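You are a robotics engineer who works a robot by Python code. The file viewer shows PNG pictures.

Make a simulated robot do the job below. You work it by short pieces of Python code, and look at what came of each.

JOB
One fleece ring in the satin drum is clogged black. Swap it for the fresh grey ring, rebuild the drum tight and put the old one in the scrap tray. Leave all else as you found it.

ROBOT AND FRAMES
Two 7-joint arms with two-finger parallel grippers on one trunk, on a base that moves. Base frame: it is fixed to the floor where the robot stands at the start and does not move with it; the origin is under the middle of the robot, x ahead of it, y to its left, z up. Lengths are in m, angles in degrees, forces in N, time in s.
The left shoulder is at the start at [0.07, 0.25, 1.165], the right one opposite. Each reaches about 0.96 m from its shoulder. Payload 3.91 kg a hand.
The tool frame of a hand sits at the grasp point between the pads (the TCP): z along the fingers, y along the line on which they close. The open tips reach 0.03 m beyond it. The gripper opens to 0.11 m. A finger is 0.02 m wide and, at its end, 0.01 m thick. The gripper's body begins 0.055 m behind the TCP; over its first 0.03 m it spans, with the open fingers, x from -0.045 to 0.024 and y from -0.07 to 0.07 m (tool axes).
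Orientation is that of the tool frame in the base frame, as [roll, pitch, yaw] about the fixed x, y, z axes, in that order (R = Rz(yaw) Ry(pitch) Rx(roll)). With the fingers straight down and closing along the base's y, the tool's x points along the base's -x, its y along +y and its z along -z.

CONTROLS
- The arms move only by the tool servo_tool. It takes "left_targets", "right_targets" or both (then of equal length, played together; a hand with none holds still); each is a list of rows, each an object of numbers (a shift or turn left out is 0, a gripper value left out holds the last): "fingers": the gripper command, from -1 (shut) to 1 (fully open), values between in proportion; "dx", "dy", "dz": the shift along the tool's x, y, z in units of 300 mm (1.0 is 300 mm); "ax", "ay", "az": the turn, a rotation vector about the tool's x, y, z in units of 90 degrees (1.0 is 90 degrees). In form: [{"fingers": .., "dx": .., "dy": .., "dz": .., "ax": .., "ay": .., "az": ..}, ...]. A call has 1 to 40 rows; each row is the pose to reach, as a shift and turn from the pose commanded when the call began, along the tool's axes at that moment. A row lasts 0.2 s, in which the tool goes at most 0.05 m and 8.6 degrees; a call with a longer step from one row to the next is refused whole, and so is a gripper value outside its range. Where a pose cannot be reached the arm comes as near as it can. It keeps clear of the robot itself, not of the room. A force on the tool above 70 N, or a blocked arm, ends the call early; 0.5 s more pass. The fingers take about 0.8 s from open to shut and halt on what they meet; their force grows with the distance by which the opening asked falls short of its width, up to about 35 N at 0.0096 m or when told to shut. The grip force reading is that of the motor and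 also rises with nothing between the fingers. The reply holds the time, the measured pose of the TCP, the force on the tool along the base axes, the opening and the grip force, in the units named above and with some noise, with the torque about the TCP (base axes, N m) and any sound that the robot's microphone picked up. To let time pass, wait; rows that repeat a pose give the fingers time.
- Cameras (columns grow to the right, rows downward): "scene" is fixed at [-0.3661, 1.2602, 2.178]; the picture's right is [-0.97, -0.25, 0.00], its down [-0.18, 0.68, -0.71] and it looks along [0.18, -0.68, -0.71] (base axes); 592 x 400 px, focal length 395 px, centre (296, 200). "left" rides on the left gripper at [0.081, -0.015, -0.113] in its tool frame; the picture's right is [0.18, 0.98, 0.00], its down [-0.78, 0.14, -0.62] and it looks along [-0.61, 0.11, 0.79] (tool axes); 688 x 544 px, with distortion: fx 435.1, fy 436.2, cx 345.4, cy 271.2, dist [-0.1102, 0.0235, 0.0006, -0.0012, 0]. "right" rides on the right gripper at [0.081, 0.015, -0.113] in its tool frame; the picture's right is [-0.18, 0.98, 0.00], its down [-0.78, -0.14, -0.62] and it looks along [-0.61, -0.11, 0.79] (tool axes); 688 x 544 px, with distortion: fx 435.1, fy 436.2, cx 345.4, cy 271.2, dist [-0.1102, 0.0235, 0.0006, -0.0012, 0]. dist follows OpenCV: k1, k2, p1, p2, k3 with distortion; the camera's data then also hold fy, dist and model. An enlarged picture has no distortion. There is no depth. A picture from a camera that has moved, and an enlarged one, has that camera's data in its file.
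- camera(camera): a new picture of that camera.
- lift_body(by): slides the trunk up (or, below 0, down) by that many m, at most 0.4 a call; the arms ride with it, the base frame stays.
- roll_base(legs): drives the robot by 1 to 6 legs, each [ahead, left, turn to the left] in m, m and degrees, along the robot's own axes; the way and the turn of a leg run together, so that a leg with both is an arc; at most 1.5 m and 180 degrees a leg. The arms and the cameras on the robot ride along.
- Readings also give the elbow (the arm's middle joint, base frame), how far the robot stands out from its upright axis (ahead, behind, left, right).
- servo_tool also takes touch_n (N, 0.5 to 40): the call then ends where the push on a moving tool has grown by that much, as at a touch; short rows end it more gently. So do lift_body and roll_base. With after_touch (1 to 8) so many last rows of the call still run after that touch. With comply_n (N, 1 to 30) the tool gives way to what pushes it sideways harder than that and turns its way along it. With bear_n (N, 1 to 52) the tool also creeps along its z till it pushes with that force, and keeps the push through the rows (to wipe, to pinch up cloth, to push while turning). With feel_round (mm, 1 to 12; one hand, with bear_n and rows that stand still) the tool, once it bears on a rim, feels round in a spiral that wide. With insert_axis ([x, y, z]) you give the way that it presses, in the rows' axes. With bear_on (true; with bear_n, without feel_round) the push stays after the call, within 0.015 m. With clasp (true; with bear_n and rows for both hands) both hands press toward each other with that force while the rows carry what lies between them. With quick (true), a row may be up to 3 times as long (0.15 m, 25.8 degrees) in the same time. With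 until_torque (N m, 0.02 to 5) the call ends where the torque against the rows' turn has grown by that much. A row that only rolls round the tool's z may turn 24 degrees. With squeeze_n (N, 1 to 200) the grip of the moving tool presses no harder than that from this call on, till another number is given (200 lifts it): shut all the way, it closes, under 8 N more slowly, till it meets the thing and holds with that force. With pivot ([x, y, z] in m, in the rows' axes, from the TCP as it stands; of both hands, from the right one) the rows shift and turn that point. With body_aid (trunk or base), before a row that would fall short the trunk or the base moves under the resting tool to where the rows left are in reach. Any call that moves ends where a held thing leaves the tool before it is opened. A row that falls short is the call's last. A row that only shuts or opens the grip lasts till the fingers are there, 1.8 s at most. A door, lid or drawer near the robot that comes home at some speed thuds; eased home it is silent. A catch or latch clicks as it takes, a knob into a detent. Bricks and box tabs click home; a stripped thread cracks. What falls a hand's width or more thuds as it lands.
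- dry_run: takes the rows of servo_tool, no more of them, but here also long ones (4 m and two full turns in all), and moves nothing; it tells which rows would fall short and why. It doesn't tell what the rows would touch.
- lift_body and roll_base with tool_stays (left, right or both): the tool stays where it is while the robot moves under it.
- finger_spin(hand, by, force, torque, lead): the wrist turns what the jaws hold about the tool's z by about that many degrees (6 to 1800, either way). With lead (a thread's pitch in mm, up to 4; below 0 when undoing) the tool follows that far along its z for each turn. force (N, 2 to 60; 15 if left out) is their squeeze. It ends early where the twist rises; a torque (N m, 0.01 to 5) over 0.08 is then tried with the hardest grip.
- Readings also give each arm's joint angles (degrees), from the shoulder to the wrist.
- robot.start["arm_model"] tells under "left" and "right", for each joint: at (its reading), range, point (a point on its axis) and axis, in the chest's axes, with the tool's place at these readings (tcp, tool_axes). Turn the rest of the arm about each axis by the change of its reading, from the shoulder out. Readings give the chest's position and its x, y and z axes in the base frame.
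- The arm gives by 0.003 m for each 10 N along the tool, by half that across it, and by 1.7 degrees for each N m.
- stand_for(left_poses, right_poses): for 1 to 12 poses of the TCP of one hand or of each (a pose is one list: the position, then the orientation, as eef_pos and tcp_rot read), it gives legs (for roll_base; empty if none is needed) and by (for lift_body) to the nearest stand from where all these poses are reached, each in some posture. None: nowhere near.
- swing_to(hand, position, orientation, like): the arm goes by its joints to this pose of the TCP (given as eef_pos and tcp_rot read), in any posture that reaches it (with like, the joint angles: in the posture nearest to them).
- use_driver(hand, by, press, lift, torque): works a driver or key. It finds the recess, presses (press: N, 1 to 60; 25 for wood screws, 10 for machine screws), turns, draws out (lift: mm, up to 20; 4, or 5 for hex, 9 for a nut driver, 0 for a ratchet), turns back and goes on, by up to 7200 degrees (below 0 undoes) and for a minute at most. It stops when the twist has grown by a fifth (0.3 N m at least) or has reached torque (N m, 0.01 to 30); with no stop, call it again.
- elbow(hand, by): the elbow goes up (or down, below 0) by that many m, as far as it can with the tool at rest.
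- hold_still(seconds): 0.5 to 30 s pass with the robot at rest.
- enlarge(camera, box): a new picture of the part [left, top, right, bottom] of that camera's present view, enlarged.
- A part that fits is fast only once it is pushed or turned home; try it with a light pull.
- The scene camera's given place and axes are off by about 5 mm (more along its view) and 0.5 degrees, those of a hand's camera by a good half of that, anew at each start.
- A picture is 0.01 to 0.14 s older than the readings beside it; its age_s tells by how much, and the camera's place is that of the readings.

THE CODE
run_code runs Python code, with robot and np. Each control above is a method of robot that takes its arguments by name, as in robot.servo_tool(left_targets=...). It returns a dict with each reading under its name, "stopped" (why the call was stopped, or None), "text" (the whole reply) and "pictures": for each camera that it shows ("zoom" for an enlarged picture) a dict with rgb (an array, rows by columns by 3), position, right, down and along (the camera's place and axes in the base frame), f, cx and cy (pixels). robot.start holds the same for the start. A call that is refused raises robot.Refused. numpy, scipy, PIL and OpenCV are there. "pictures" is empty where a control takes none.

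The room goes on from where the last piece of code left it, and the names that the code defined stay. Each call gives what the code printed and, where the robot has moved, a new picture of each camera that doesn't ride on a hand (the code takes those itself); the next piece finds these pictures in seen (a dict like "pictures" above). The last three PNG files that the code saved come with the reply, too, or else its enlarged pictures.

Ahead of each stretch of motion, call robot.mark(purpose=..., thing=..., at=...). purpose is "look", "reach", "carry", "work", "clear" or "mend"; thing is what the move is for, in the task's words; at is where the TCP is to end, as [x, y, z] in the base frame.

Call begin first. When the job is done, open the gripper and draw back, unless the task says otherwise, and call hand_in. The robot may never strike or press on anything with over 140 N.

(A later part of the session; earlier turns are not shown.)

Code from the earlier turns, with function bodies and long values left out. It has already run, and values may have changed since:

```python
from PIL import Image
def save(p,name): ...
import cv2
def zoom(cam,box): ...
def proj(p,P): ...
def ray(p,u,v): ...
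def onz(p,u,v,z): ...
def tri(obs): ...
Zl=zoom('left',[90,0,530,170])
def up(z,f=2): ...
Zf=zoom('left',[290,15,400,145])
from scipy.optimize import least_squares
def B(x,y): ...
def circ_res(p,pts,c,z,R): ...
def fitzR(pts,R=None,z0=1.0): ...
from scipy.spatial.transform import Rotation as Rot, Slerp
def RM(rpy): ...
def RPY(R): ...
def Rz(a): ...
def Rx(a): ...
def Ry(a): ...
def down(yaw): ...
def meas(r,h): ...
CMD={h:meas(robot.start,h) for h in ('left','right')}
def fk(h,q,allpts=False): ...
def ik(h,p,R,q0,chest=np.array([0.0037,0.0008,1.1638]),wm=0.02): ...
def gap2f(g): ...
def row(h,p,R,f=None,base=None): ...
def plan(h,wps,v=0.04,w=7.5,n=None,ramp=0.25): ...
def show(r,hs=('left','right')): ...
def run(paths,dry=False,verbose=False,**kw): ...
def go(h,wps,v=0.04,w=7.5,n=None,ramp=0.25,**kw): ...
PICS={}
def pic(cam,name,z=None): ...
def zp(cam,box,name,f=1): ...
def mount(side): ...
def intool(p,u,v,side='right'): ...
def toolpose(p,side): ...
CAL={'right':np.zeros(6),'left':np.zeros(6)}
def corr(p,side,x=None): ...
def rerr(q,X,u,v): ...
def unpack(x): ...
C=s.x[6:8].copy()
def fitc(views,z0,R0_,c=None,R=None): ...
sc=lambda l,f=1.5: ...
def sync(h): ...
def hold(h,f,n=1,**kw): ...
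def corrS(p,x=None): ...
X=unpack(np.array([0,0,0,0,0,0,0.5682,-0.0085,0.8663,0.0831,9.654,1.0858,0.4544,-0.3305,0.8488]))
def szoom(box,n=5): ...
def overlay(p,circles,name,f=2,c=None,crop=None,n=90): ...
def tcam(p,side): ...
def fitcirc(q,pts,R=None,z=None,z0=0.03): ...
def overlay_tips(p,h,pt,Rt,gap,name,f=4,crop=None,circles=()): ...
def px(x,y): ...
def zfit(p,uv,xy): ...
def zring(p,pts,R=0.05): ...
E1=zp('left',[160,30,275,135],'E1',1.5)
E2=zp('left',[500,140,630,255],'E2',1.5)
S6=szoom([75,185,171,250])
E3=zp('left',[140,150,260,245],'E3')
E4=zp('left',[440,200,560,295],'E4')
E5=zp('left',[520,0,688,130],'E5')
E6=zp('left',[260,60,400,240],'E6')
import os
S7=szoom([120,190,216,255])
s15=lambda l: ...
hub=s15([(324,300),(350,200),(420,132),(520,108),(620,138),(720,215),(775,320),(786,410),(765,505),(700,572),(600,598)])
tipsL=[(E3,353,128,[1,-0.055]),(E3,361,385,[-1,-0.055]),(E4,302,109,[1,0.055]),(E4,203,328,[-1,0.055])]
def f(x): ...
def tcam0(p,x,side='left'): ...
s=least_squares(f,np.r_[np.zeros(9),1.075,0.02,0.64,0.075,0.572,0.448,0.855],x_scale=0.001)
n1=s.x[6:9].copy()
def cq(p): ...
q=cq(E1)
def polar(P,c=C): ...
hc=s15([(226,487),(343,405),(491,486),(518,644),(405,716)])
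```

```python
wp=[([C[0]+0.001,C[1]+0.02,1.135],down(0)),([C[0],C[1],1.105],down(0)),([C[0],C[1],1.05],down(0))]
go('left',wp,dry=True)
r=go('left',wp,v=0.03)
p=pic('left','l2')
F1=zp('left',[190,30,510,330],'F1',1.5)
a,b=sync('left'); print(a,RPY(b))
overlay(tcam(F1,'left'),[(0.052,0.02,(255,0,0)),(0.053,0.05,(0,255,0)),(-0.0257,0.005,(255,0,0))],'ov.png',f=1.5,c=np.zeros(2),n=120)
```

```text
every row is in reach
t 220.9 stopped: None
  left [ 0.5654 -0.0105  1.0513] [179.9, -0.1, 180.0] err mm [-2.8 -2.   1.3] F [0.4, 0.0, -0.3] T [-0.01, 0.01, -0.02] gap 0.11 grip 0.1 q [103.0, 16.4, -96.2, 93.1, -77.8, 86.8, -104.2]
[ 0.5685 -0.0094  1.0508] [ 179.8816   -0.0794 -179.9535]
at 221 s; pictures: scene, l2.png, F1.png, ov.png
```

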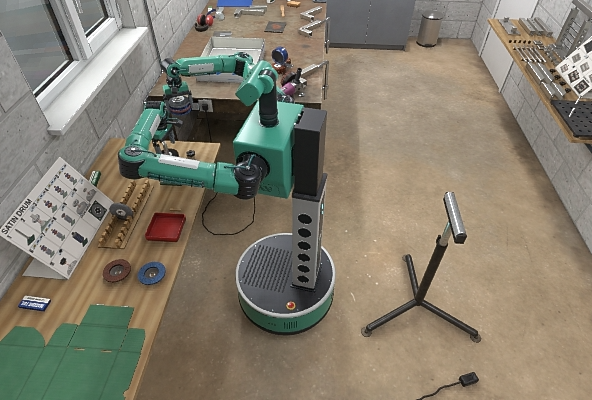

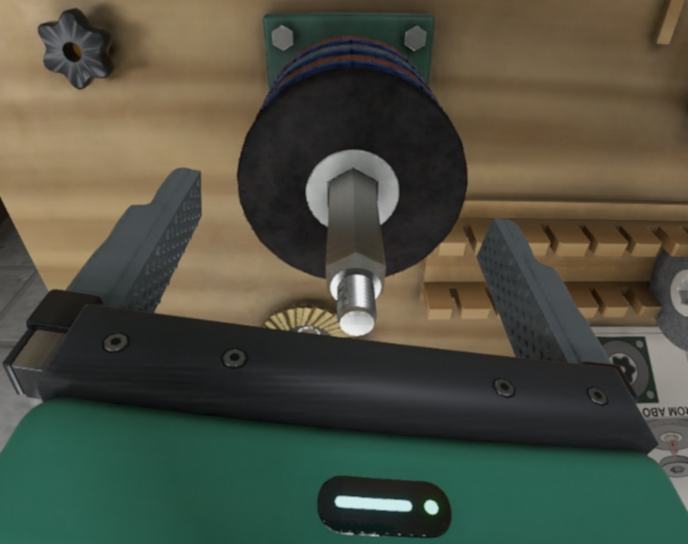

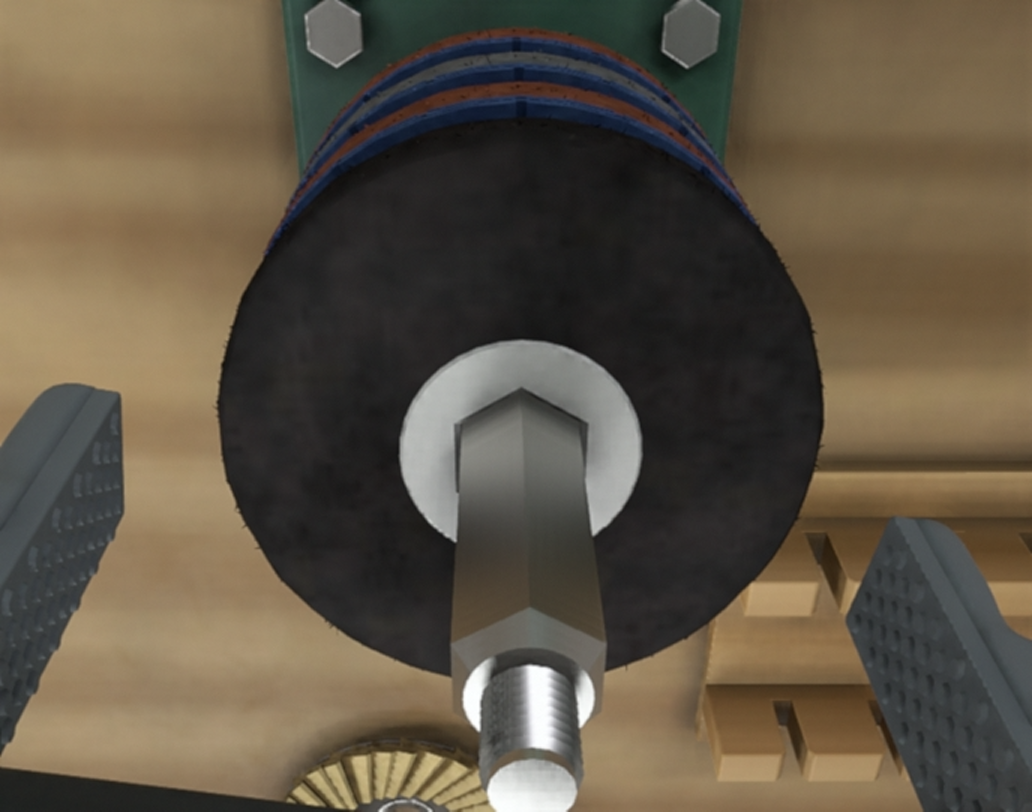

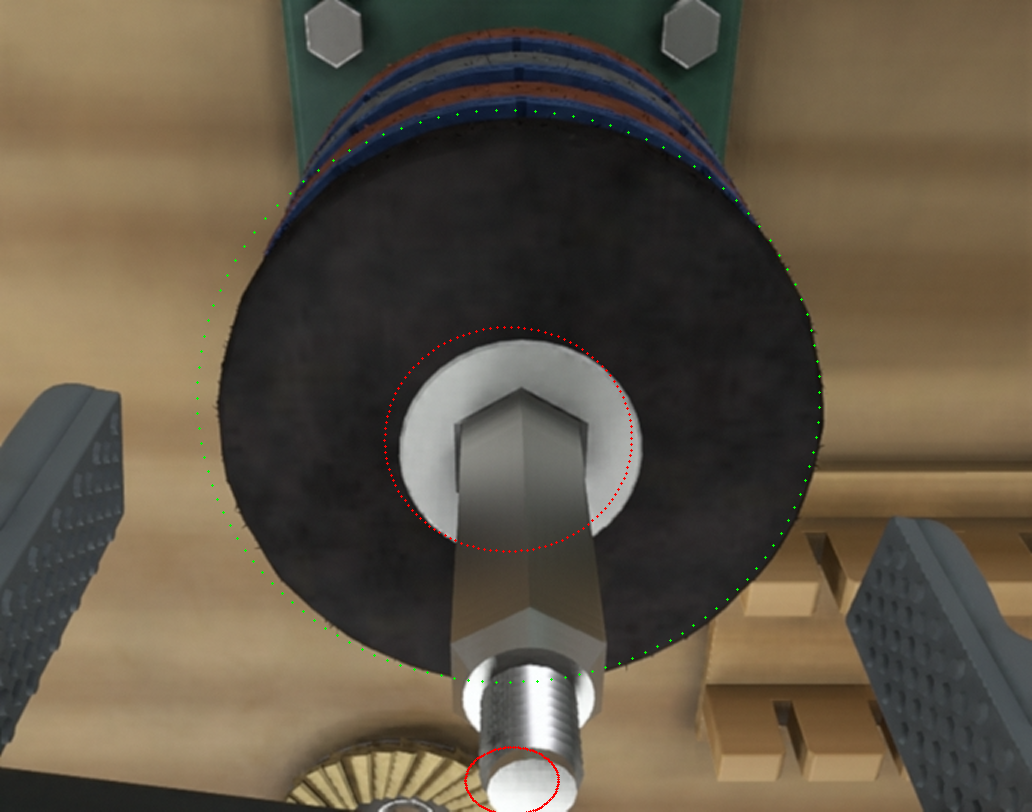

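```python
q=tcam(F1,'left')
hub=s15([(400,450),(415,395),(460,353),(522,339),(582,355),(626,395),(642,450),(628,503),(595,535),(450,538),(414,503)])
x,res=fitcirc(q,hub,R=0.02,z0=0.05); print(x,res)
print('stud',onz(q,*s15([(531,790)])[0],x[2]-0.0777))
sil=s15([(219,410),(228,490),(280,580),(370,650),(620,668),(720,615),(790,535),(823,410),(812,325),(240,300)])
print(fitcirc(q,sil,R=0.05,z0=0.05))
qq=corr(F1,'left'); print([onz(qq,*uv,0.8663) for uv in s15([(333,35),(690,36)])],X['A'],X['B'])
```

```text
[-0.0022  0.0025  0.0536] [-0.14  0.07  0.23  0.06 -0.19 -0.17 -0.06  0.31 -0.02 -0.14  0.04]
stud [-0.0024  0.0026 -0.0241]
(array([-0.0028,  0.0026,  0.0559]), array([-0.41,  0.22,  0.07, -0.  , -0.15,  0.04,  0.2 , -0.2 ,  0.06,
        0.16]))
[array([ 0.5375, -0.0555,  0.8663]), array([0.5231, 0.0269, 0.8663])] [ 0.5342 -0.0564  0.8663] [0.5203 0.0255 0.8663]
at 221 s; pictures: none, as the robot has not moved
```

```python
p0,Rl=CMD['left']
PB=p0+Rl@np.array([-0.0018,0.0020,0.0272]); print(PB)
r=go('left',[(p0+Rl@np.array([-0.0018,0.0020,0.012]),Rl),(PB,Rl)],v=0.006,touch_n=5)
F2=zp('left',[190,30,510,330],'F2',1.5)
overlay(tcam(F2,'left'),[(0.0262,0.02,(255,0,0)),(0.028,0.05,(0,255,0))],'ov.png',f=1.5,c=np.zeros(2),n=120); os.remove('F2.png')
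```

```text
[ 0.57   -0.0065  1.0228]
t 222.7 stopped: None
  left [ 0.5702 -0.0079  1.0245] [179.9, -0.1, 180.0] err mm [ 0.2 -1.4  1.7] F [0.3, -0.2, -0.5] T [-0.01, 0.01, 0.01] gap 0.11 grip 0.1 q [100.8, 16.6, -97.5, 93.1, -80.0, 85.1, -104.5]
at 223 s; pictures: scene, ov.png
```

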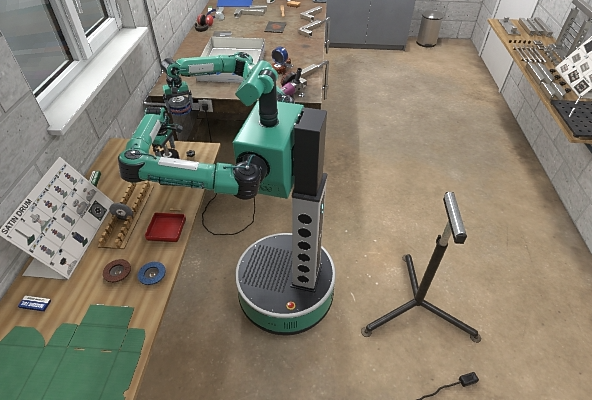

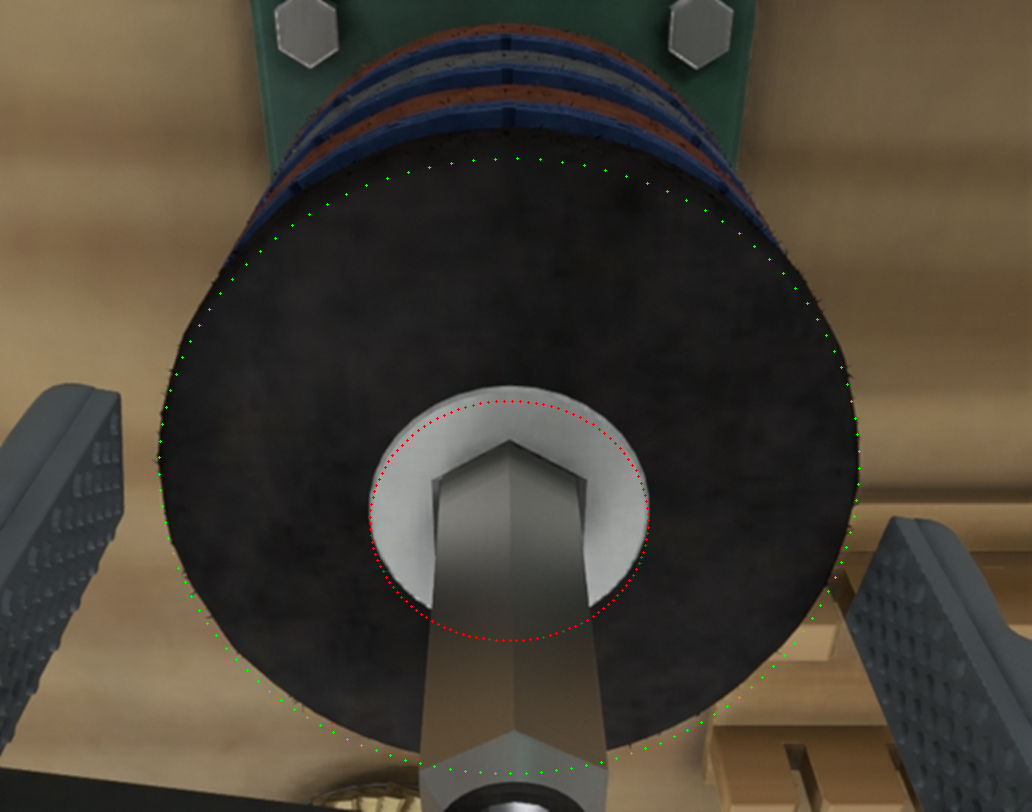

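```python
q=tcam(F2,'left')
hub=s15([(369,505),(385,445),(440,401),(510,385),(580,401),(633,445),(650,505),(632,568),(592,606),(430,606),(387,568)])
x,res=fitcirc(q,hub,R=0.02,z0=0.03); print(x,res)
r=hold('left',-1)
robot.mark(purpose='carry',thing='clogged black fleece ring',at=[0.448,0.305,0.89])
r=go('left',[(PB+[0,0,0.098],Rl)],v=0.008,touch_n=10)
p=pic('left','l3')
D8=zp('right',[165,20,545,350],'D8',1)
```

```text
[ 0.0026 -0.0004  0.0256] [-0.03  0.35 -0.09 -0.15 -0.12  0.13 -0.08  0.11  0.07 -0.28  0.07]
t 223.6 stopped: None
  left [ 0.5703 -0.0083  1.0246] [179.8, -0.3, -180.0] err mm [ 0.3 -1.8  1.8] F [0.1, 0.5, 0.6] T [0.02, -0.01, 0.01] gap 0.099 grip 34.5 q [100.8, 16.5, -97.5, 92.9, -79.9, 85.3, -104.6]
t 228.3 stopped: None
  left [ 0.5685 -0.0092  1.1215] [179.8, -0.3, 179.9] err mm [-1.5 -2.7  0.7] F [-0.4, 0.3, -0.3] T [0.0, 0.02, -0.01] gap 0.099 grip 34.5 q [107.7, 15.9, -92.5, 89.7, -73.0, 92.6, -106.2]
at 228 s; pictures: scene, l3.png, D8.png
```

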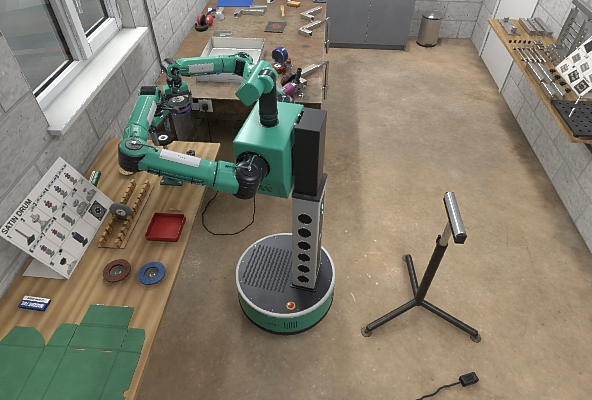

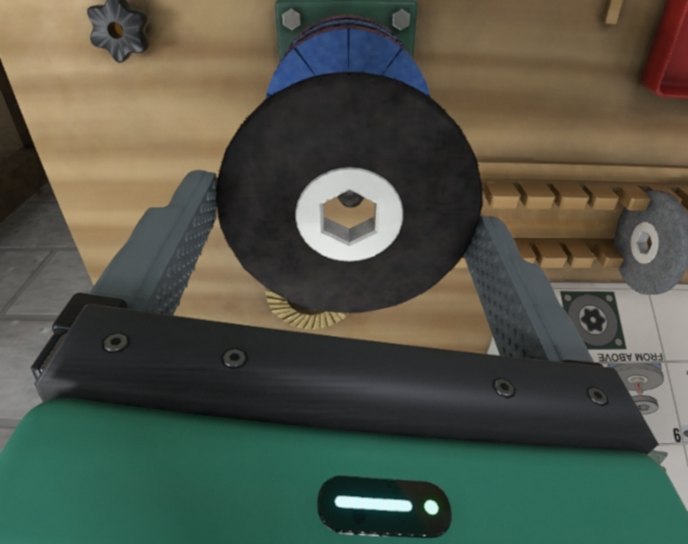

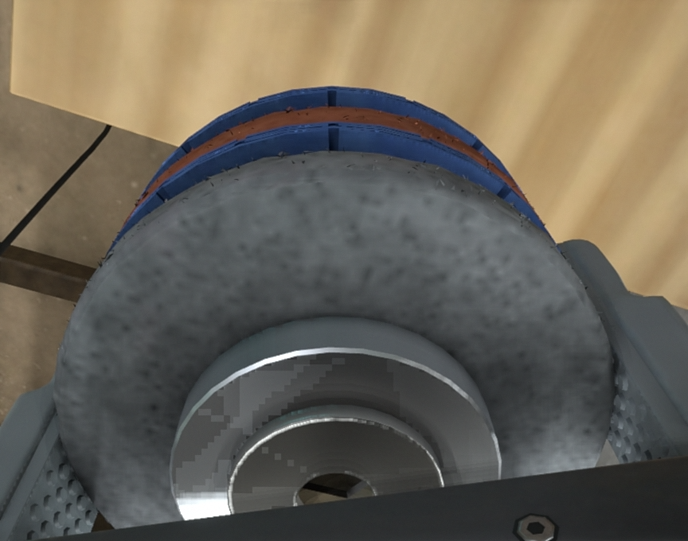

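```python
G1=zp('left',[285,155,415,275],'G1',1.5)
TR=np.array([0.449,0.307])
wp=[([0.545,0.09,1.118],down(14)),([0.465,0.28,1.0],down(48)),([TR[0],TR[1],0.925],down(55))]
go('left',wp,dry=True)
r=go('left',wp,v=0.035)
p=pic('left','l4')
S8=szoom([120,190,216,255]); Image.fromarray(up(S8,2)).save('c.png')
```

```text
every row is in reach
t 232.3 stopped: None
  left [0.4484 0.3063 0.9277] [179.8, 0.0, -125.0] err mm [-0.6 -0.7  2.7] F [0.5, -0.2, -0.7] T [0.02, 0.01, 0.03] gap 0.099 grip 35.0 q [98.1, 66.5, -109.3, 126.7, -94.6, 78.6, -64.9]
at 232 s; pictures: scene, G1.png, l4.png, c.png
```

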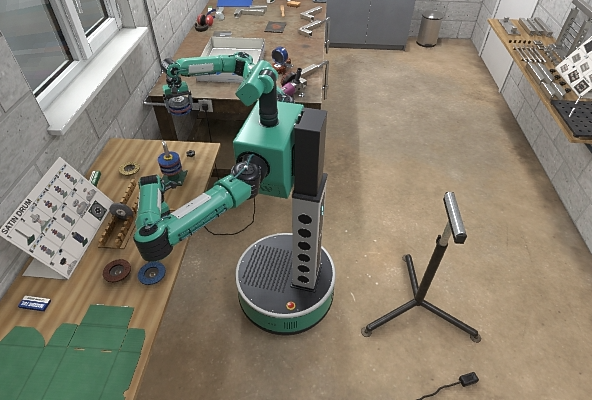

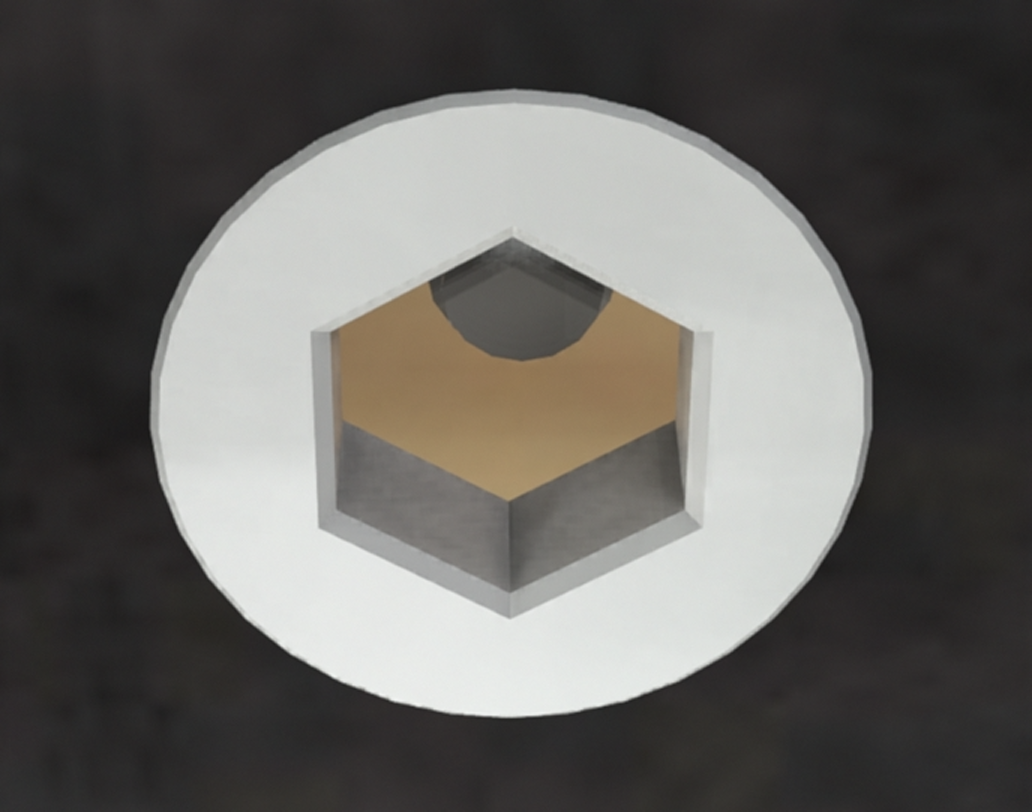

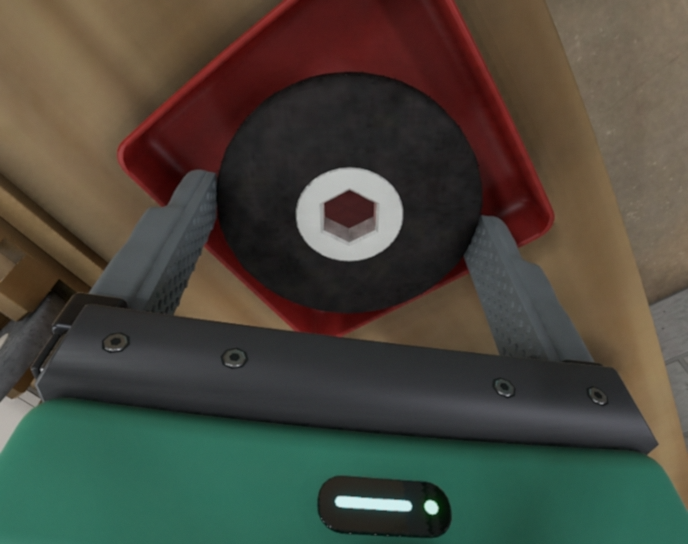

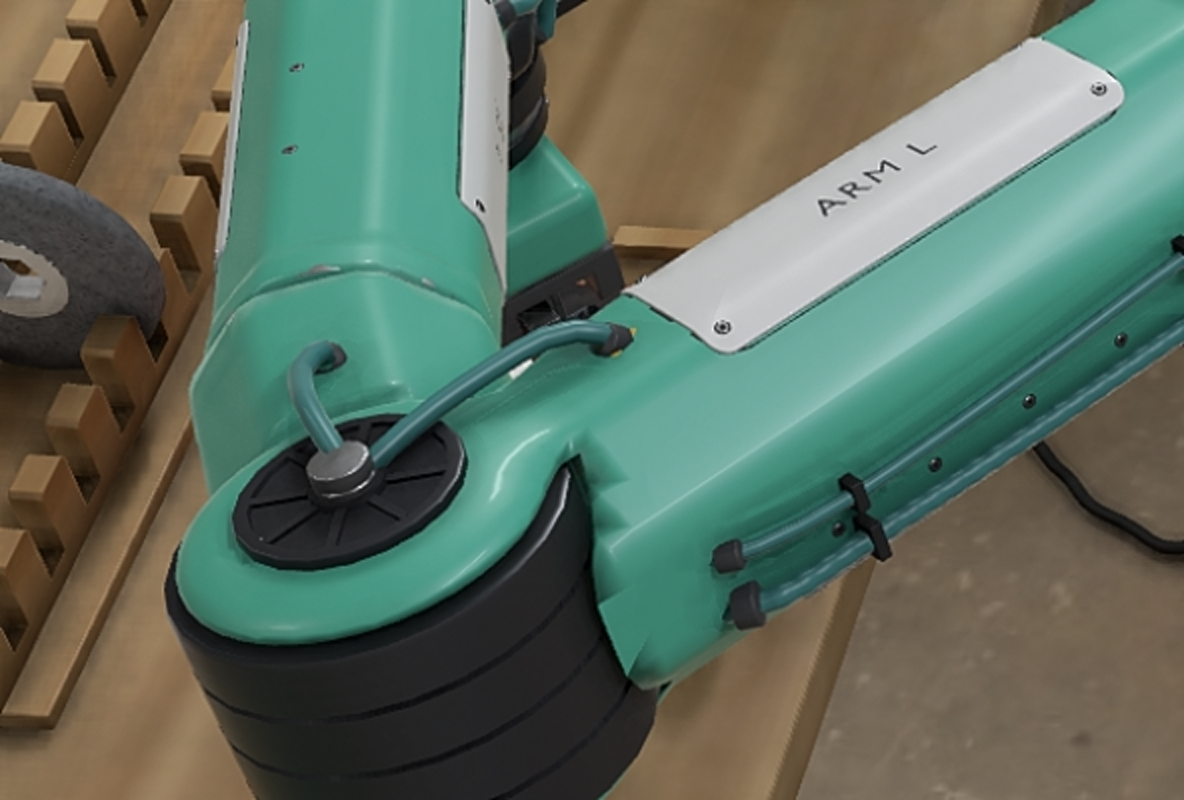

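```python
q=tcam(PICS['l4'],'left'); print([onz(q,u,v,0.047) for u,v in [(118,152),(554,218)]])
r=go('left',[([TR[0],TR[1],0.896],down(55))],v=0.012)
r=go('left',[([TR[0],TR[1],0.883],down(55))],v=0.002,ramp=0,touch_n=2.5)
p=pic('left','l5')
# fresh ring pose
hubE=s15([(425,287),(460,308),(479,365),(482,410),(470,478),(440,540),(405,562),(368,537),(348,480),(346,430),(360,360),(392,305)])
hexE=s15([(393,352),(437,356),(452,425),(427,499),(383,499),(368,428)])
def px6(x,y): return ((x+500+0.5)/4-0.5,(y+100+0.5)/4-0.5)
hubS=[px6(*a) for a in [(518,545),(540,510),(590,499),(660,512),(720,555),(747,608),(725,645),(675,657),(600,642),(540,598)]]
def onplane(q,u,v,P,n):
    d=ray(q,u,v); return q['position']+d*((P-q['position'])@n)/(d@n)
def fr(x):
    n=Rz(x[3])@Rx(x[4])@np.array([0,1.,0]); P=x[:3]; o=[]
    o+=[(np.linalg.norm(onplane(cq(E2),u,v,P-0.005*n,n)-(P-0.005*n))-0.02)/0.0003 for u,v in hubE]
    o+=[(np.linalg.norm(onplane(S6,u,v,P+0.005*n,n)-(P+0.005*n))-0.02)/0.001 for u,v in hubS]
    qf=corr(Zf,'left')
    o+=[(ray(qf,*s15([(509,400)])[0])@n)*0+((onplane(qf,*s15([uv])[0],P,np.array([0,0,1.]))-P)@n)/0.001 for uv in [(510,70),(508,760)]]
    return np.r_[o,(x[3]-10)/1,x[4]/3]
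s=least_squares(fr,[0.655,0.30,0.905,10,0],x_scale=[.001,.001,.001,1,1]); print(s.x,np.round(s.fun,1)); FR=s.x.copy()
n=Rz(FR[3])@Rx(FR[4])@np.array([0,1.,0]); e1=Rz(FR[3])@np.array([1.,0,0]); e3=np.cross(e1,n)
for u,v in hexE:
    d=onplane(cq(E2),u,v,FR[:3]-0.005*n,n)-FR[:3]; print(round(np.hypot(d@e1,d@e3)*1000,1),round(np.degrees(np.arctan2(d@e3,d@e1)),1))
print('card edge',[(onz(cq(E2),*uv,0.851)-FR[:3])@e1 for uv in s15([(300,745),(900,757)])])
for uv in s15([(205,127),(195,205),(300,545),(285,607)]): print([ (z,round((onz(cq(E2),*uv,z)-FR[:3])@e1,4),round((onz(cq(E2),*uv,z)-FR[:3])@n,4)) for z in (0.885,0.895,0.905)])
```

```text
[array([ 0.0042, -0.0934,  0.047 ]), array([0.0059, 0.0909, 0.047 ])]
t 233.4 stopped: None
  left [0.4486 0.3053 0.8966] [179.8, 0.0, -125.0] err mm [-0.4 -1.7  0.6] F [0.5, 0.1, -0.2] T [0.01, 0.0, -0.03] gap 0.099 grip 34.6 q [94.6, 65.7, -110.5, 125.6, -98.1, 75.7, -64.3]
time_s: 235.1
left_eef_pos: [0.4474, 0.304, 0.8908]
left_tcp_rot: [179.8, 0.0, -125.0]
left_ft_force: [-0.9, 0.3, 0.0]
left_wrist_torque: [0.01, -0.01, -0.02]
left_finger_gap: 0.099
left_grasp_force: 34.9
left_joint angles: [93.7, 65.5, -110.7, 125.4, -99.0, 75.1, -64.1]
left_elbow: [0.2539, 0.6072, 1.1812]
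right_eef_pos: [0.5995, -0.2513, 1.118]
right_tcp_rot: [179.9, 0.0, 128.1]
right_ft_force: [-1.0, 0.7, -2.9]
right_wrist_torque: [-0.03, 0.05, -0.01]
right_finger_gap: 0.0998
right_grasp_force: 34.3
right_joint angles: [99.9, 46.1, -83.8, 96.8, -81.6, 102.2, -76.2]
right_elbow: [0.3592, -0.5248, 1.2296]
left joints allow a turn about the tool's z of: [100.0, -230.0]
trunk travel left (down, up): [-0.611, 0.329]
robot x, y, heading: [-0.0015, 0.0039, -0.1]
stands out: [0.659, 0.29, 0.684, 0.601]
chest position: [0.004, 0.0, 1.1755]
chest axes: [[1.0, 0.0, -0.0038], [0.0, 1.0, -0.0002], [0.0038, 0.0002, 1.0]]
stopped in row 6 (left hand): the force on the tool changed by as much as was asked; the commanded pose now lies on the row's line, as far along as the tool got
[ 0.6517  0.302   0.9056  9.656  -0.0119] [-0.2  0.2 -0.1  0.6 -0.6 -0.3 -0.3 -1.7 -0.   0.9  0.5 -0.5  0.9  1.3
  1.2  1.1 -0.8 -1.4 -1.1 -0.4  0.9  0.8  1.1  1.2 -0.3 -0. ]
13.1 -117.9
11.6 176.9
12.1 118.6
12.5 60.8
12.6 -3.1
13.2 -60.6
card edge [np.float64(0.09374514621340581), np.float64(0.09582748090532964)]
[(0.885, np.float64(-0.0372), np.float64(-0.0382)), (0.895, np.float64(-0.0412), np.float64(-0.0427)), (0.905, np.float64(-0.0453), np.float64(-0.0471))]
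[(0.885, np.float64(-0.0252), np.float64(-0.0365)), (0.895, np.float64(-0.0296), np.float64(-0.041)), (0.905, np.float64(-0.034), np.float64(-0.0455))]
[(0.885, np.float64(0.0322), np.float64(-0.0047)), (0.895, np.float64(0.0264), np.float64(-0.01)), (0.905, np.float64(0.0205), np.float64(-0.0153))]
[(0.885, np.float64(0.0437), np.float64(-0.0039)), (0.895, np.float64(0.0376), np.float64(-0.0092)), (0.905, np.float64(0.0315), np.float64(-0.0145))]
at 235 s; pictures: scene, l5.png
```

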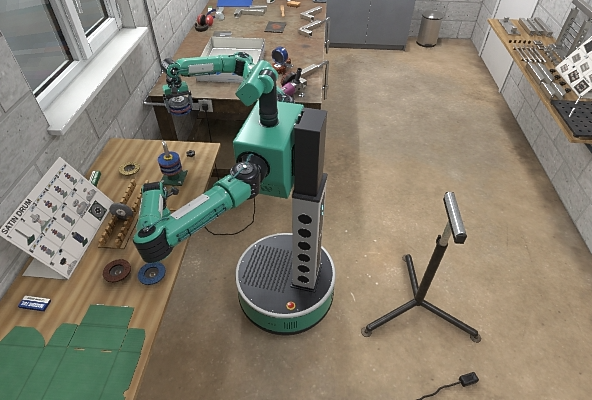

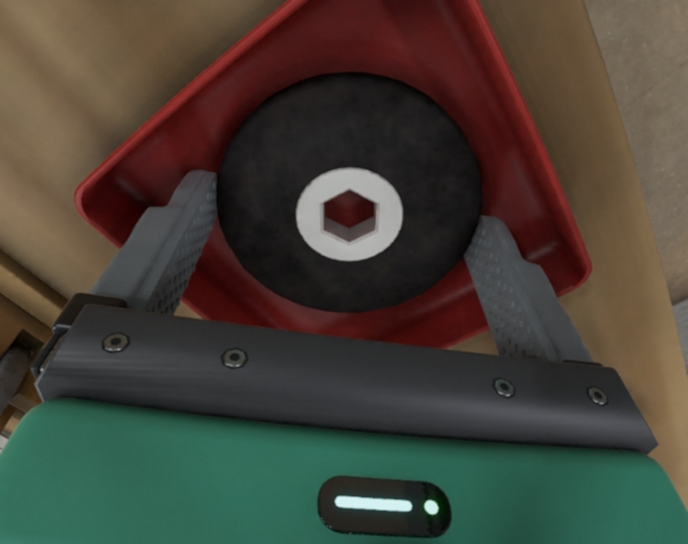

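```python
a,b=sync('left'); print(a)
CMD['left']=(np.array([TR[0],TR[1],(a[2]+0.8908)/2-0.001]),down(55))
robot.mark(purpose='clear',thing='clogged black fleece ring',at=[TR[0],TR[1],0.94])
r=hold('left',1.0)
Rpick=Rz(9.7)@Rx(30)@down(90); Rplace=Rz(10)@Rx(-60)@down(90)
Ppick=FR[:3]-0.02*Rpick[:,2]+np.array([0.0005,0.0015,-0.001])
def mid(Ra,Rb,t): return Slerp([0,1],Rot.from_matrix(np.array([Ra,Rb])))(t).as_matrix()
pre=Ppick-0.045*Rpick[:,2]
wp=[([TR[0],TR[1],0.935],down(55)),([0.52,0.28,1.01],mid(down(55),Rpick,0.35)),([0.64,0.255,1.005],mid(down(55),Rpick,0.9)),(pre,Rpick)]
go('left',wp+[(Ppick,Rpick)],dry=True)
robot.mark(purpose='reach',thing='fresh grey fleece ring',at=list(Ppick))
r=go('left',wp,v=0.035)
p=pic('left','l6')
H1=zp('left',[190,30,510,330],'H1',1.5)
```

```text
[0.4491 0.3048 0.8907]
t 235.8 stopped: None
  left [0.4475 0.304  0.8908] [179.8, 0.0, -125.0] err mm [-1.5 -3.   1.1] F [-0.1, -0.2, 0.5] T [-0.01, 0.04, -0.01] gap 0.1097 grip 0.0 q [93.7, 65.5, -110.7, 125.4, -98.9, 75.1, -64.2]
every row is in reach
t 239.0 stopped: None
  left [0.6556 0.269  0.9622] [179.9, 29.9, -80.5] err mm [-2.  -2.5  1.3] F [0.2, 0.1, -0.5] T [0.02, 0.02, 0.02] gap 0.1097 grip 0.0 q [99.0, 30.5, -111.2, 83.1, -94.9, 100.5, -30.0]
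at 239 s; pictures: scene, l6.png, H1.png
```

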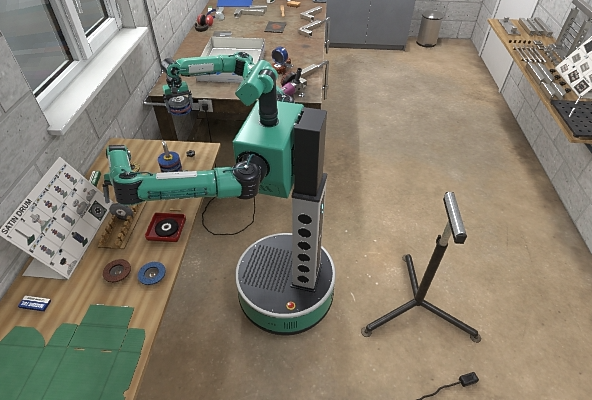

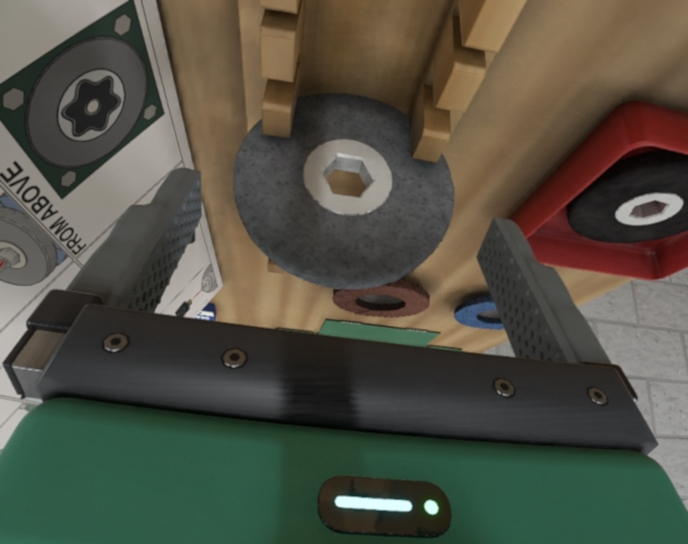

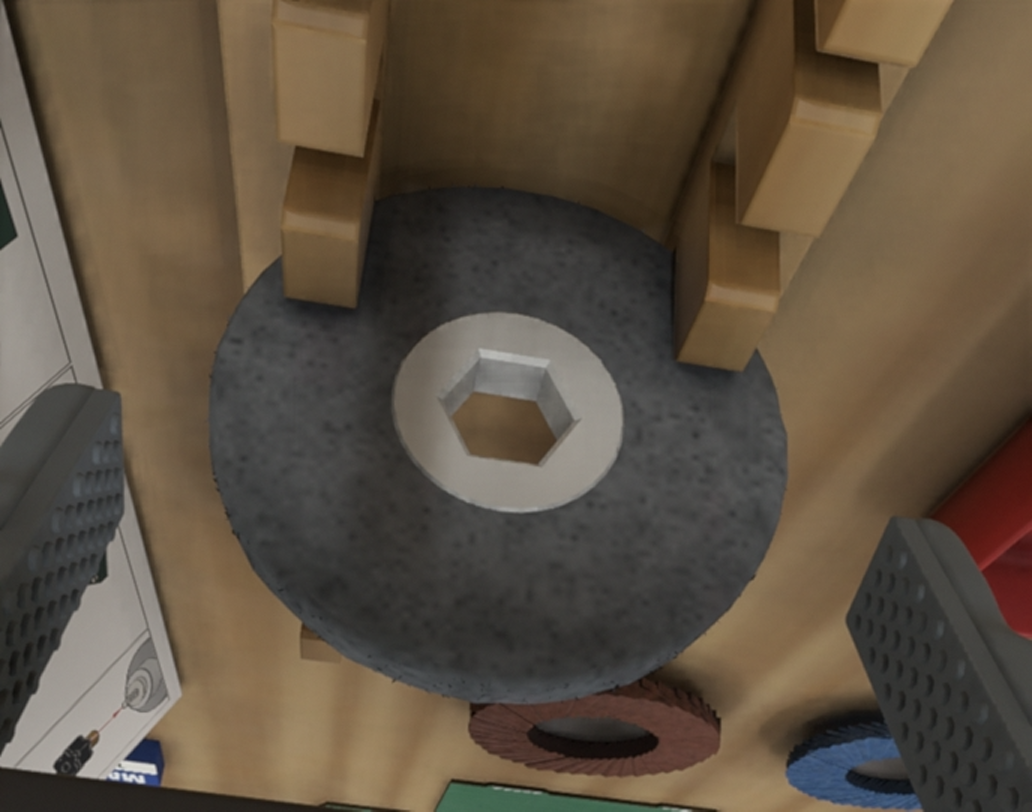

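```python
def hubpts(z,seed,thr=None):
    g=cv2.GaussianBlur(np.asarray(z['rgb']).astype(np.float32).mean(2),(0,0),1.2)
    t=thr or cv2.threshold(g.astype(np.uint8),0,255,cv2.THRESH_OTSU)[0]
    m=(g>t).astype(np.uint8); n,lab=cv2.connectedComponents(m); k=lab[int(seed[1]),int(seed[0])]
    cs,_=cv2.findContours((lab==k).astype(np.uint8),cv2.RETR_EXTERNAL,cv2.CHAIN_APPROX_NONE)
    c=max(cs,key=len)[:,0,:].astype(float); return c[::6],t
def rays(q,uv):
    uv=np.asarray(uv,float); d=np.outer((uv[:,0]-q['cx'])/q['f'],q['right'])+np.outer((uv[:,1]-q['cy'])/q['f'],q['down'])+q['along']; return d/np.linalg.norm(d,axis=1)[:,None]
def planepts(q,uv,P,n):
    d=rays(q,uv); return q['position']+d*(((P-q['position'])@n)/(d@n))[:,None]
N0=np.array([np.cos(np.radians(30)),0,-0.5])
def fithub(q,uv,P0,n0=N0,R=0.0199,sn=2.0):
    e2=np.array([0,1.,0]); e2=e2-n0*(e2@n0); e2/=np.linalg.norm(e2); e1=np.cross(e2,n0)
    def nn(x): v=n0+np.radians(x[3])*e1+np.radians(x[4])*e2; return v/np.linalg.norm(v)
    f=lambda x:np.r_[(np.linalg.norm(planepts(q,uv,x[:3],nn(x))-x[:3],axis=1)-R)/0.0002,x[3]/sn,x[4]/sn]
    s=least_squares(f,np.r_[P0,0,0],x_scale=[.001]*3+[1,1],loss='soft_l1'); return s.x[:3],nn(s.x),s.x[3:],np.std(s.fun[:-2])*0.2
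H2=zp('left',[290,130,405,222],'H2',1.5)
uv,t=hubpts(H2,(130,250)); print(t,len(uv))
q=tcam(H2,'left'); P,nn_,tl,rs=fithub(q,uv,[0.004,0,0.063]); print(P,nn_,tl,rs,'centre',P-0.005*nn_)
uvG,t=hubpts(G1,(140,280)); print(fithub(tcam(G1,'left'),uvG,[0,0,0.026],n0=np.array([0,0,-1.])))
```

```text
104.0 235
[-0.0005  0.0007  0.0669] [ 0.8529  0.0038 -0.5221] [1.472  0.2152] 0.15772260292606538 centre [-0.0048  0.0007  0.0695]
(array([0.0015, 0.0002, 0.0269]), array([ 0.0042,  0.0045, -1.    ]), array([-0.2424,  0.2551]), np.float64(0.03635025336413105))
at 239 s; pictures: H2.png
```

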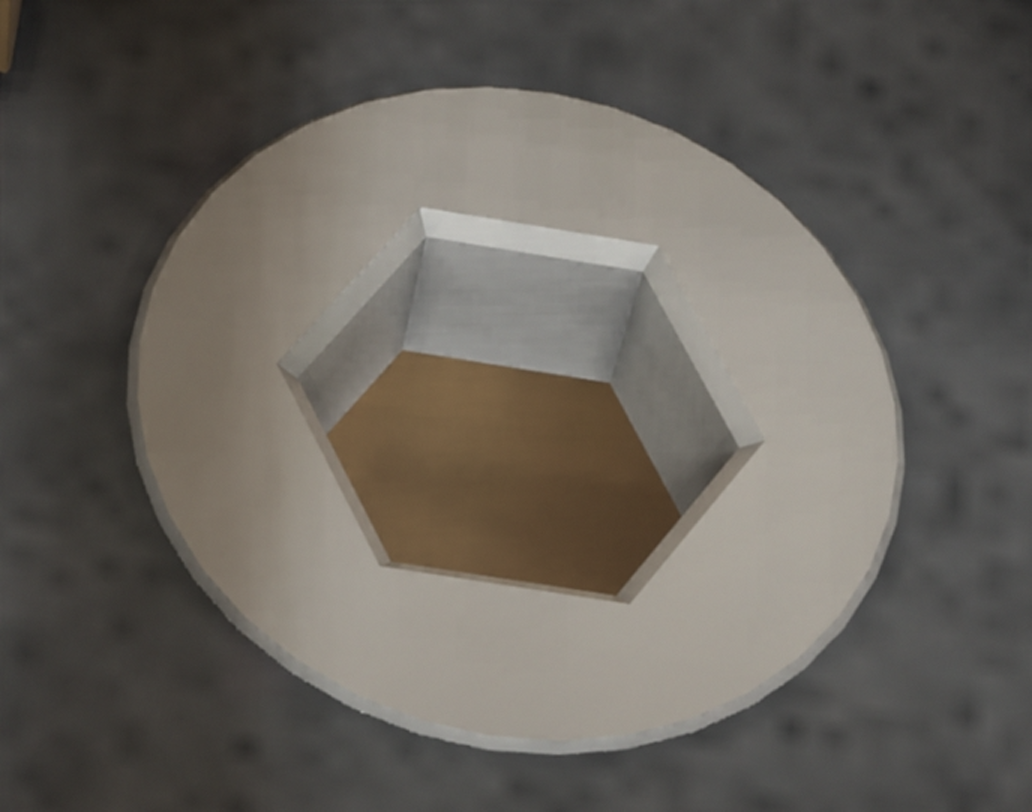

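```python
def hexfit(q,uv,P,n):
    X_=planepts(q,uv,P,n); c=X_.mean(0); e2=np.array([0,1.,0]); e2=e2-n*(e2@n); e2/=np.linalg.norm(e2); e1=np.cross(e2,n)
    d=X_-c; ang=np.degrees(np.arctan2(d@np.cross(n,e2),d@e2)); return c,np.round(np.linalg.norm(d,axis=1)*1000,2),np.round((ang+30)%60-30,2)
print(hexfit(q,s15([(421,207),(659,245),(764,441),(630,604),(382,566),(277,363)]),P,nn_))
print(hexfit(tcam(G1,'left'),s15([(513,226),(713,331),(703,529),(510,618),(319,527),(311,331)]),np.array([0,0,0.0256]),np.array([0,0,-1.])))
p0,Rl=CMD['left']
Ppick=p0+Rl@np.array([-0.0035,0.0005,0.0478]); print(Ppick)
r=go('left',[(Ppick,Rl)],v=0.008,touch_n=5)
r=hold('left',-1)
p=pic('left','l7')
H3=zp('left',[280,160,420,275],'H3',1.5)
```

```text
(array([-0.0003,  0.0005,  0.0673]), array([12.63, 12.73, 12.78, 12.67, 12.65, 12.88]), array([0.7 , 0.12, 0.27, 0.88, 0.17, 0.47]))
(array([0.002 , 0.0002, 0.0256]), array([12.49, 12.49, 12.58, 12.44, 12.48, 12.51]), array([-19.99, -19.89, -20.34, -20.03, -20.1 , -20.04]))
[0.6526 0.298  0.9212]
t 241.5 stopped: None
  left [0.6499 0.2964 0.9214] [179.9, 29.9, -80.5] err mm [-2.7 -1.6  0.2] F [0.0, 0.4, 0.3] T [0.01, 0.02, -0.03] gap 0.1097 grip 0.0 q [96.9, 32.9, -114.0, 84.0, -97.1, 96.2, -30.2]
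t 242.8 stopped: None
  left [0.6507 0.2969 0.9235] [-179.8, 30.0, -80.4] err mm [-1.9 -1.1  2.3] F [-0.8, -0.1, -0.5] T [0.0, 0.0, 0.0] gap 0.0982 grip 35.2 q [97.0, 32.9, -114.0, 84.0, -97.3, 96.2, -30.1]
at 243 s; pictures: scene, l7.png, H3.png
```

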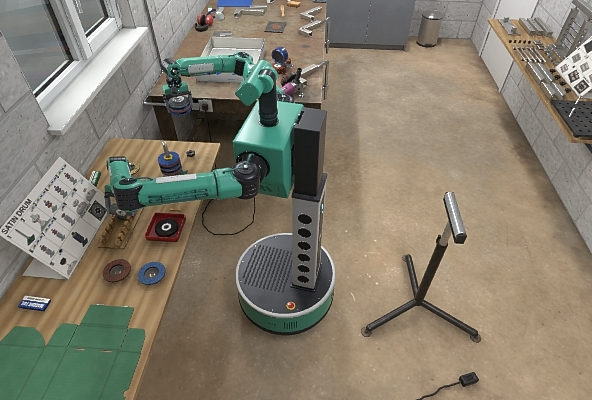

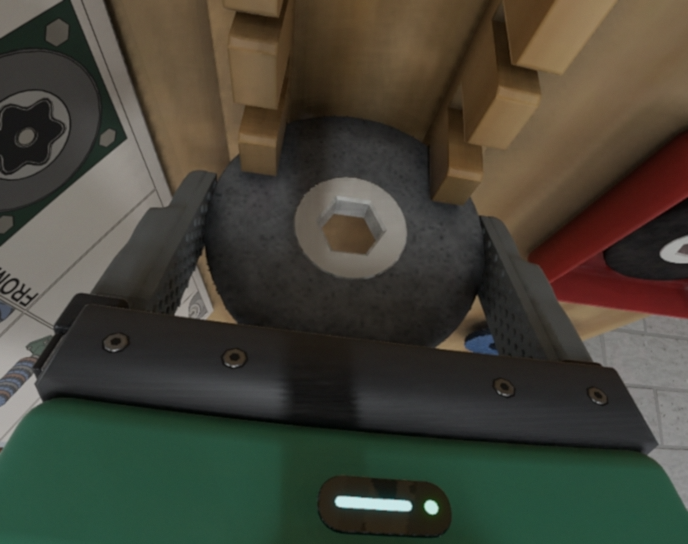

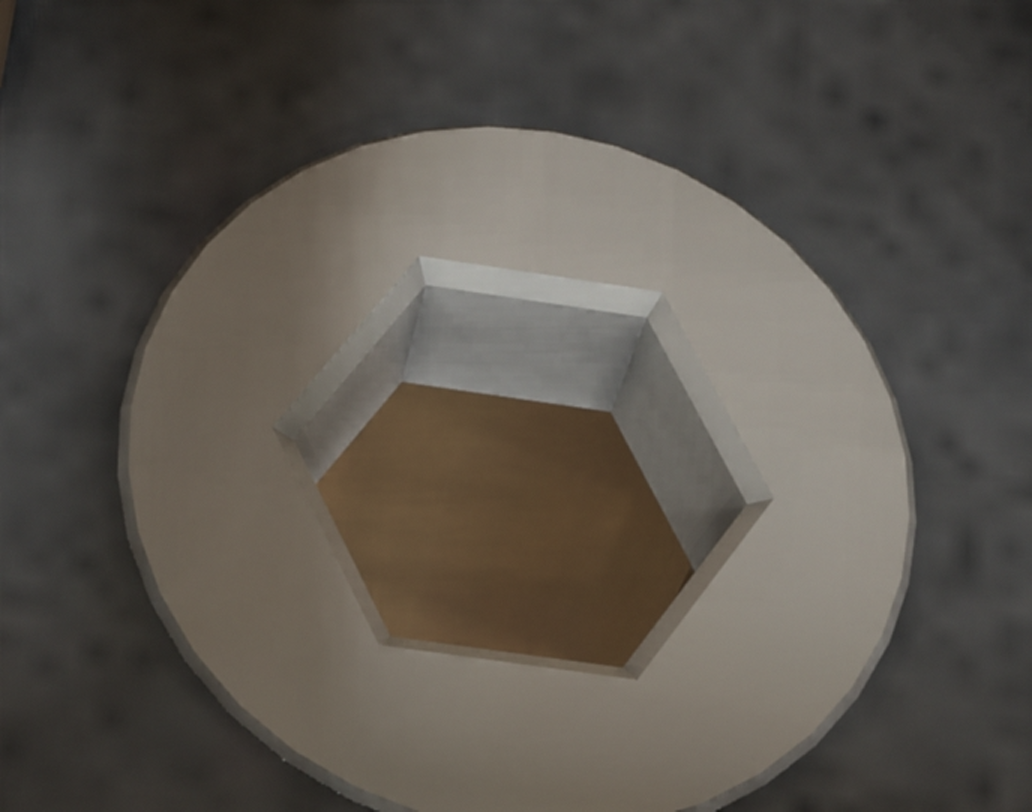

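```python
def hexpnp(q,uv,P0,n0,R=0.0125):
    """pose of a hexagon: centre, frame (columns: first corner dir, second axis, normal)"""
    e1=np.array([0,1.,0]); e1=e1-n0*(e1@n0); e1/=np.linalg.norm(e1); F0=np.stack([e1,np.cross(n0,e1),n0],1)
    X_=planepts(q,uv,P0,n0)-P0; k=np.round(np.degrees(np.arctan2(X_@F0[:,1],X_@F0[:,0]))/60)
    M=np.stack([R*np.cos(k*np.pi/3),R*np.sin(k*np.pi/3),0*k],1)
    def f(x):
        F=F0@Rot.from_rotvec(x[3:]).as_matrix(); return np.r_[(proj(q,x[:3]+M@F.T)-np.array(uv)).ravel(),x[3:5]/0.05]
    s=least_squares(f,np.r_[P0,0,0,0],x_scale=0.001); return s.x[:3],F0@Rot.from_rotvec(s.x[3:]).as_matrix(),np.degrees(s.x[3:]),np.round(s.fun,1)
hx=s15([(418,255),(664,293),(773,497),(638,680),(382,644),(273,428)])
o=hexpnp(tcam(H3,'left'),hx,np.array([0.003,0,0.018]),N0); print(o)
RTOP=o[0]; RC=RTOP-0.005*N0; print('ring centre in tool',RC)
CMD['left']=(CMD['left'][0]+np.array([-0.0012,-0.0018,0.0013]),CMD['left'][1])
p0,Rl=CMD['left']
Pover=np.r_[C,1.093]-Rplace@RC; print(Pover)
wp=[(p0+[0,0,0.03],Rl),(p0+[0,0,0.065],Rl),([0.625,0.21,1.085],mid(Rl,Rplace,0.5)),(Pover+[0.01,0.06,0.012],mid(Rl,Rplace,0.93)),(Pover,Rplace)]
go('left',wp+[(Pover-[0,0,0.1],Rplace)],dry=True)
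robot.mark(purpose='carry',thing='fresh grey fleece ring',at=list(Pover-[0,0,0.1]))
r=go('left',wp,v=0.028,w=6,ramp=0.3)
p=pic('left','l8')
H4=zp('left',[280,150,420,275],'H4',1.5)
```

```text
(array([0.006 , 0.0001, 0.0145]), array([[ 0.005 ,  0.5003,  0.8659],
       [ 0.9999, -0.0111,  0.0006],
       [ 0.0099,  0.8658, -0.5003]]), array([0.0185, 0.0319, 0.6336]), array([ 0.6,  0.6, -1.2, -0.7,  0.6,  0.5,  0.2, -0.4, -0.7,  0.6,  0.4,
       -0.6,  0. ,  0. ]))
ring centre in tool [0.0016 0.0001 0.017 ]
[0.5656 0.0068 1.1001]
every row is in reach
t 248.7 stopped: None
  left [0.5651 0.0078 1.0997] [179.9, -59.8, -79.8] err mm [-0.5  1.  -0.4] F [-0.2, 0.4, -0.5] T [0.03, -0.01, 0.05] gap 0.0982 grip 34.8 q [87.5, 42.4, -83.4, 111.0, -73.5, 37.0, -19.2]
at 249 s; pictures: scene, l8.png, H4.png
```

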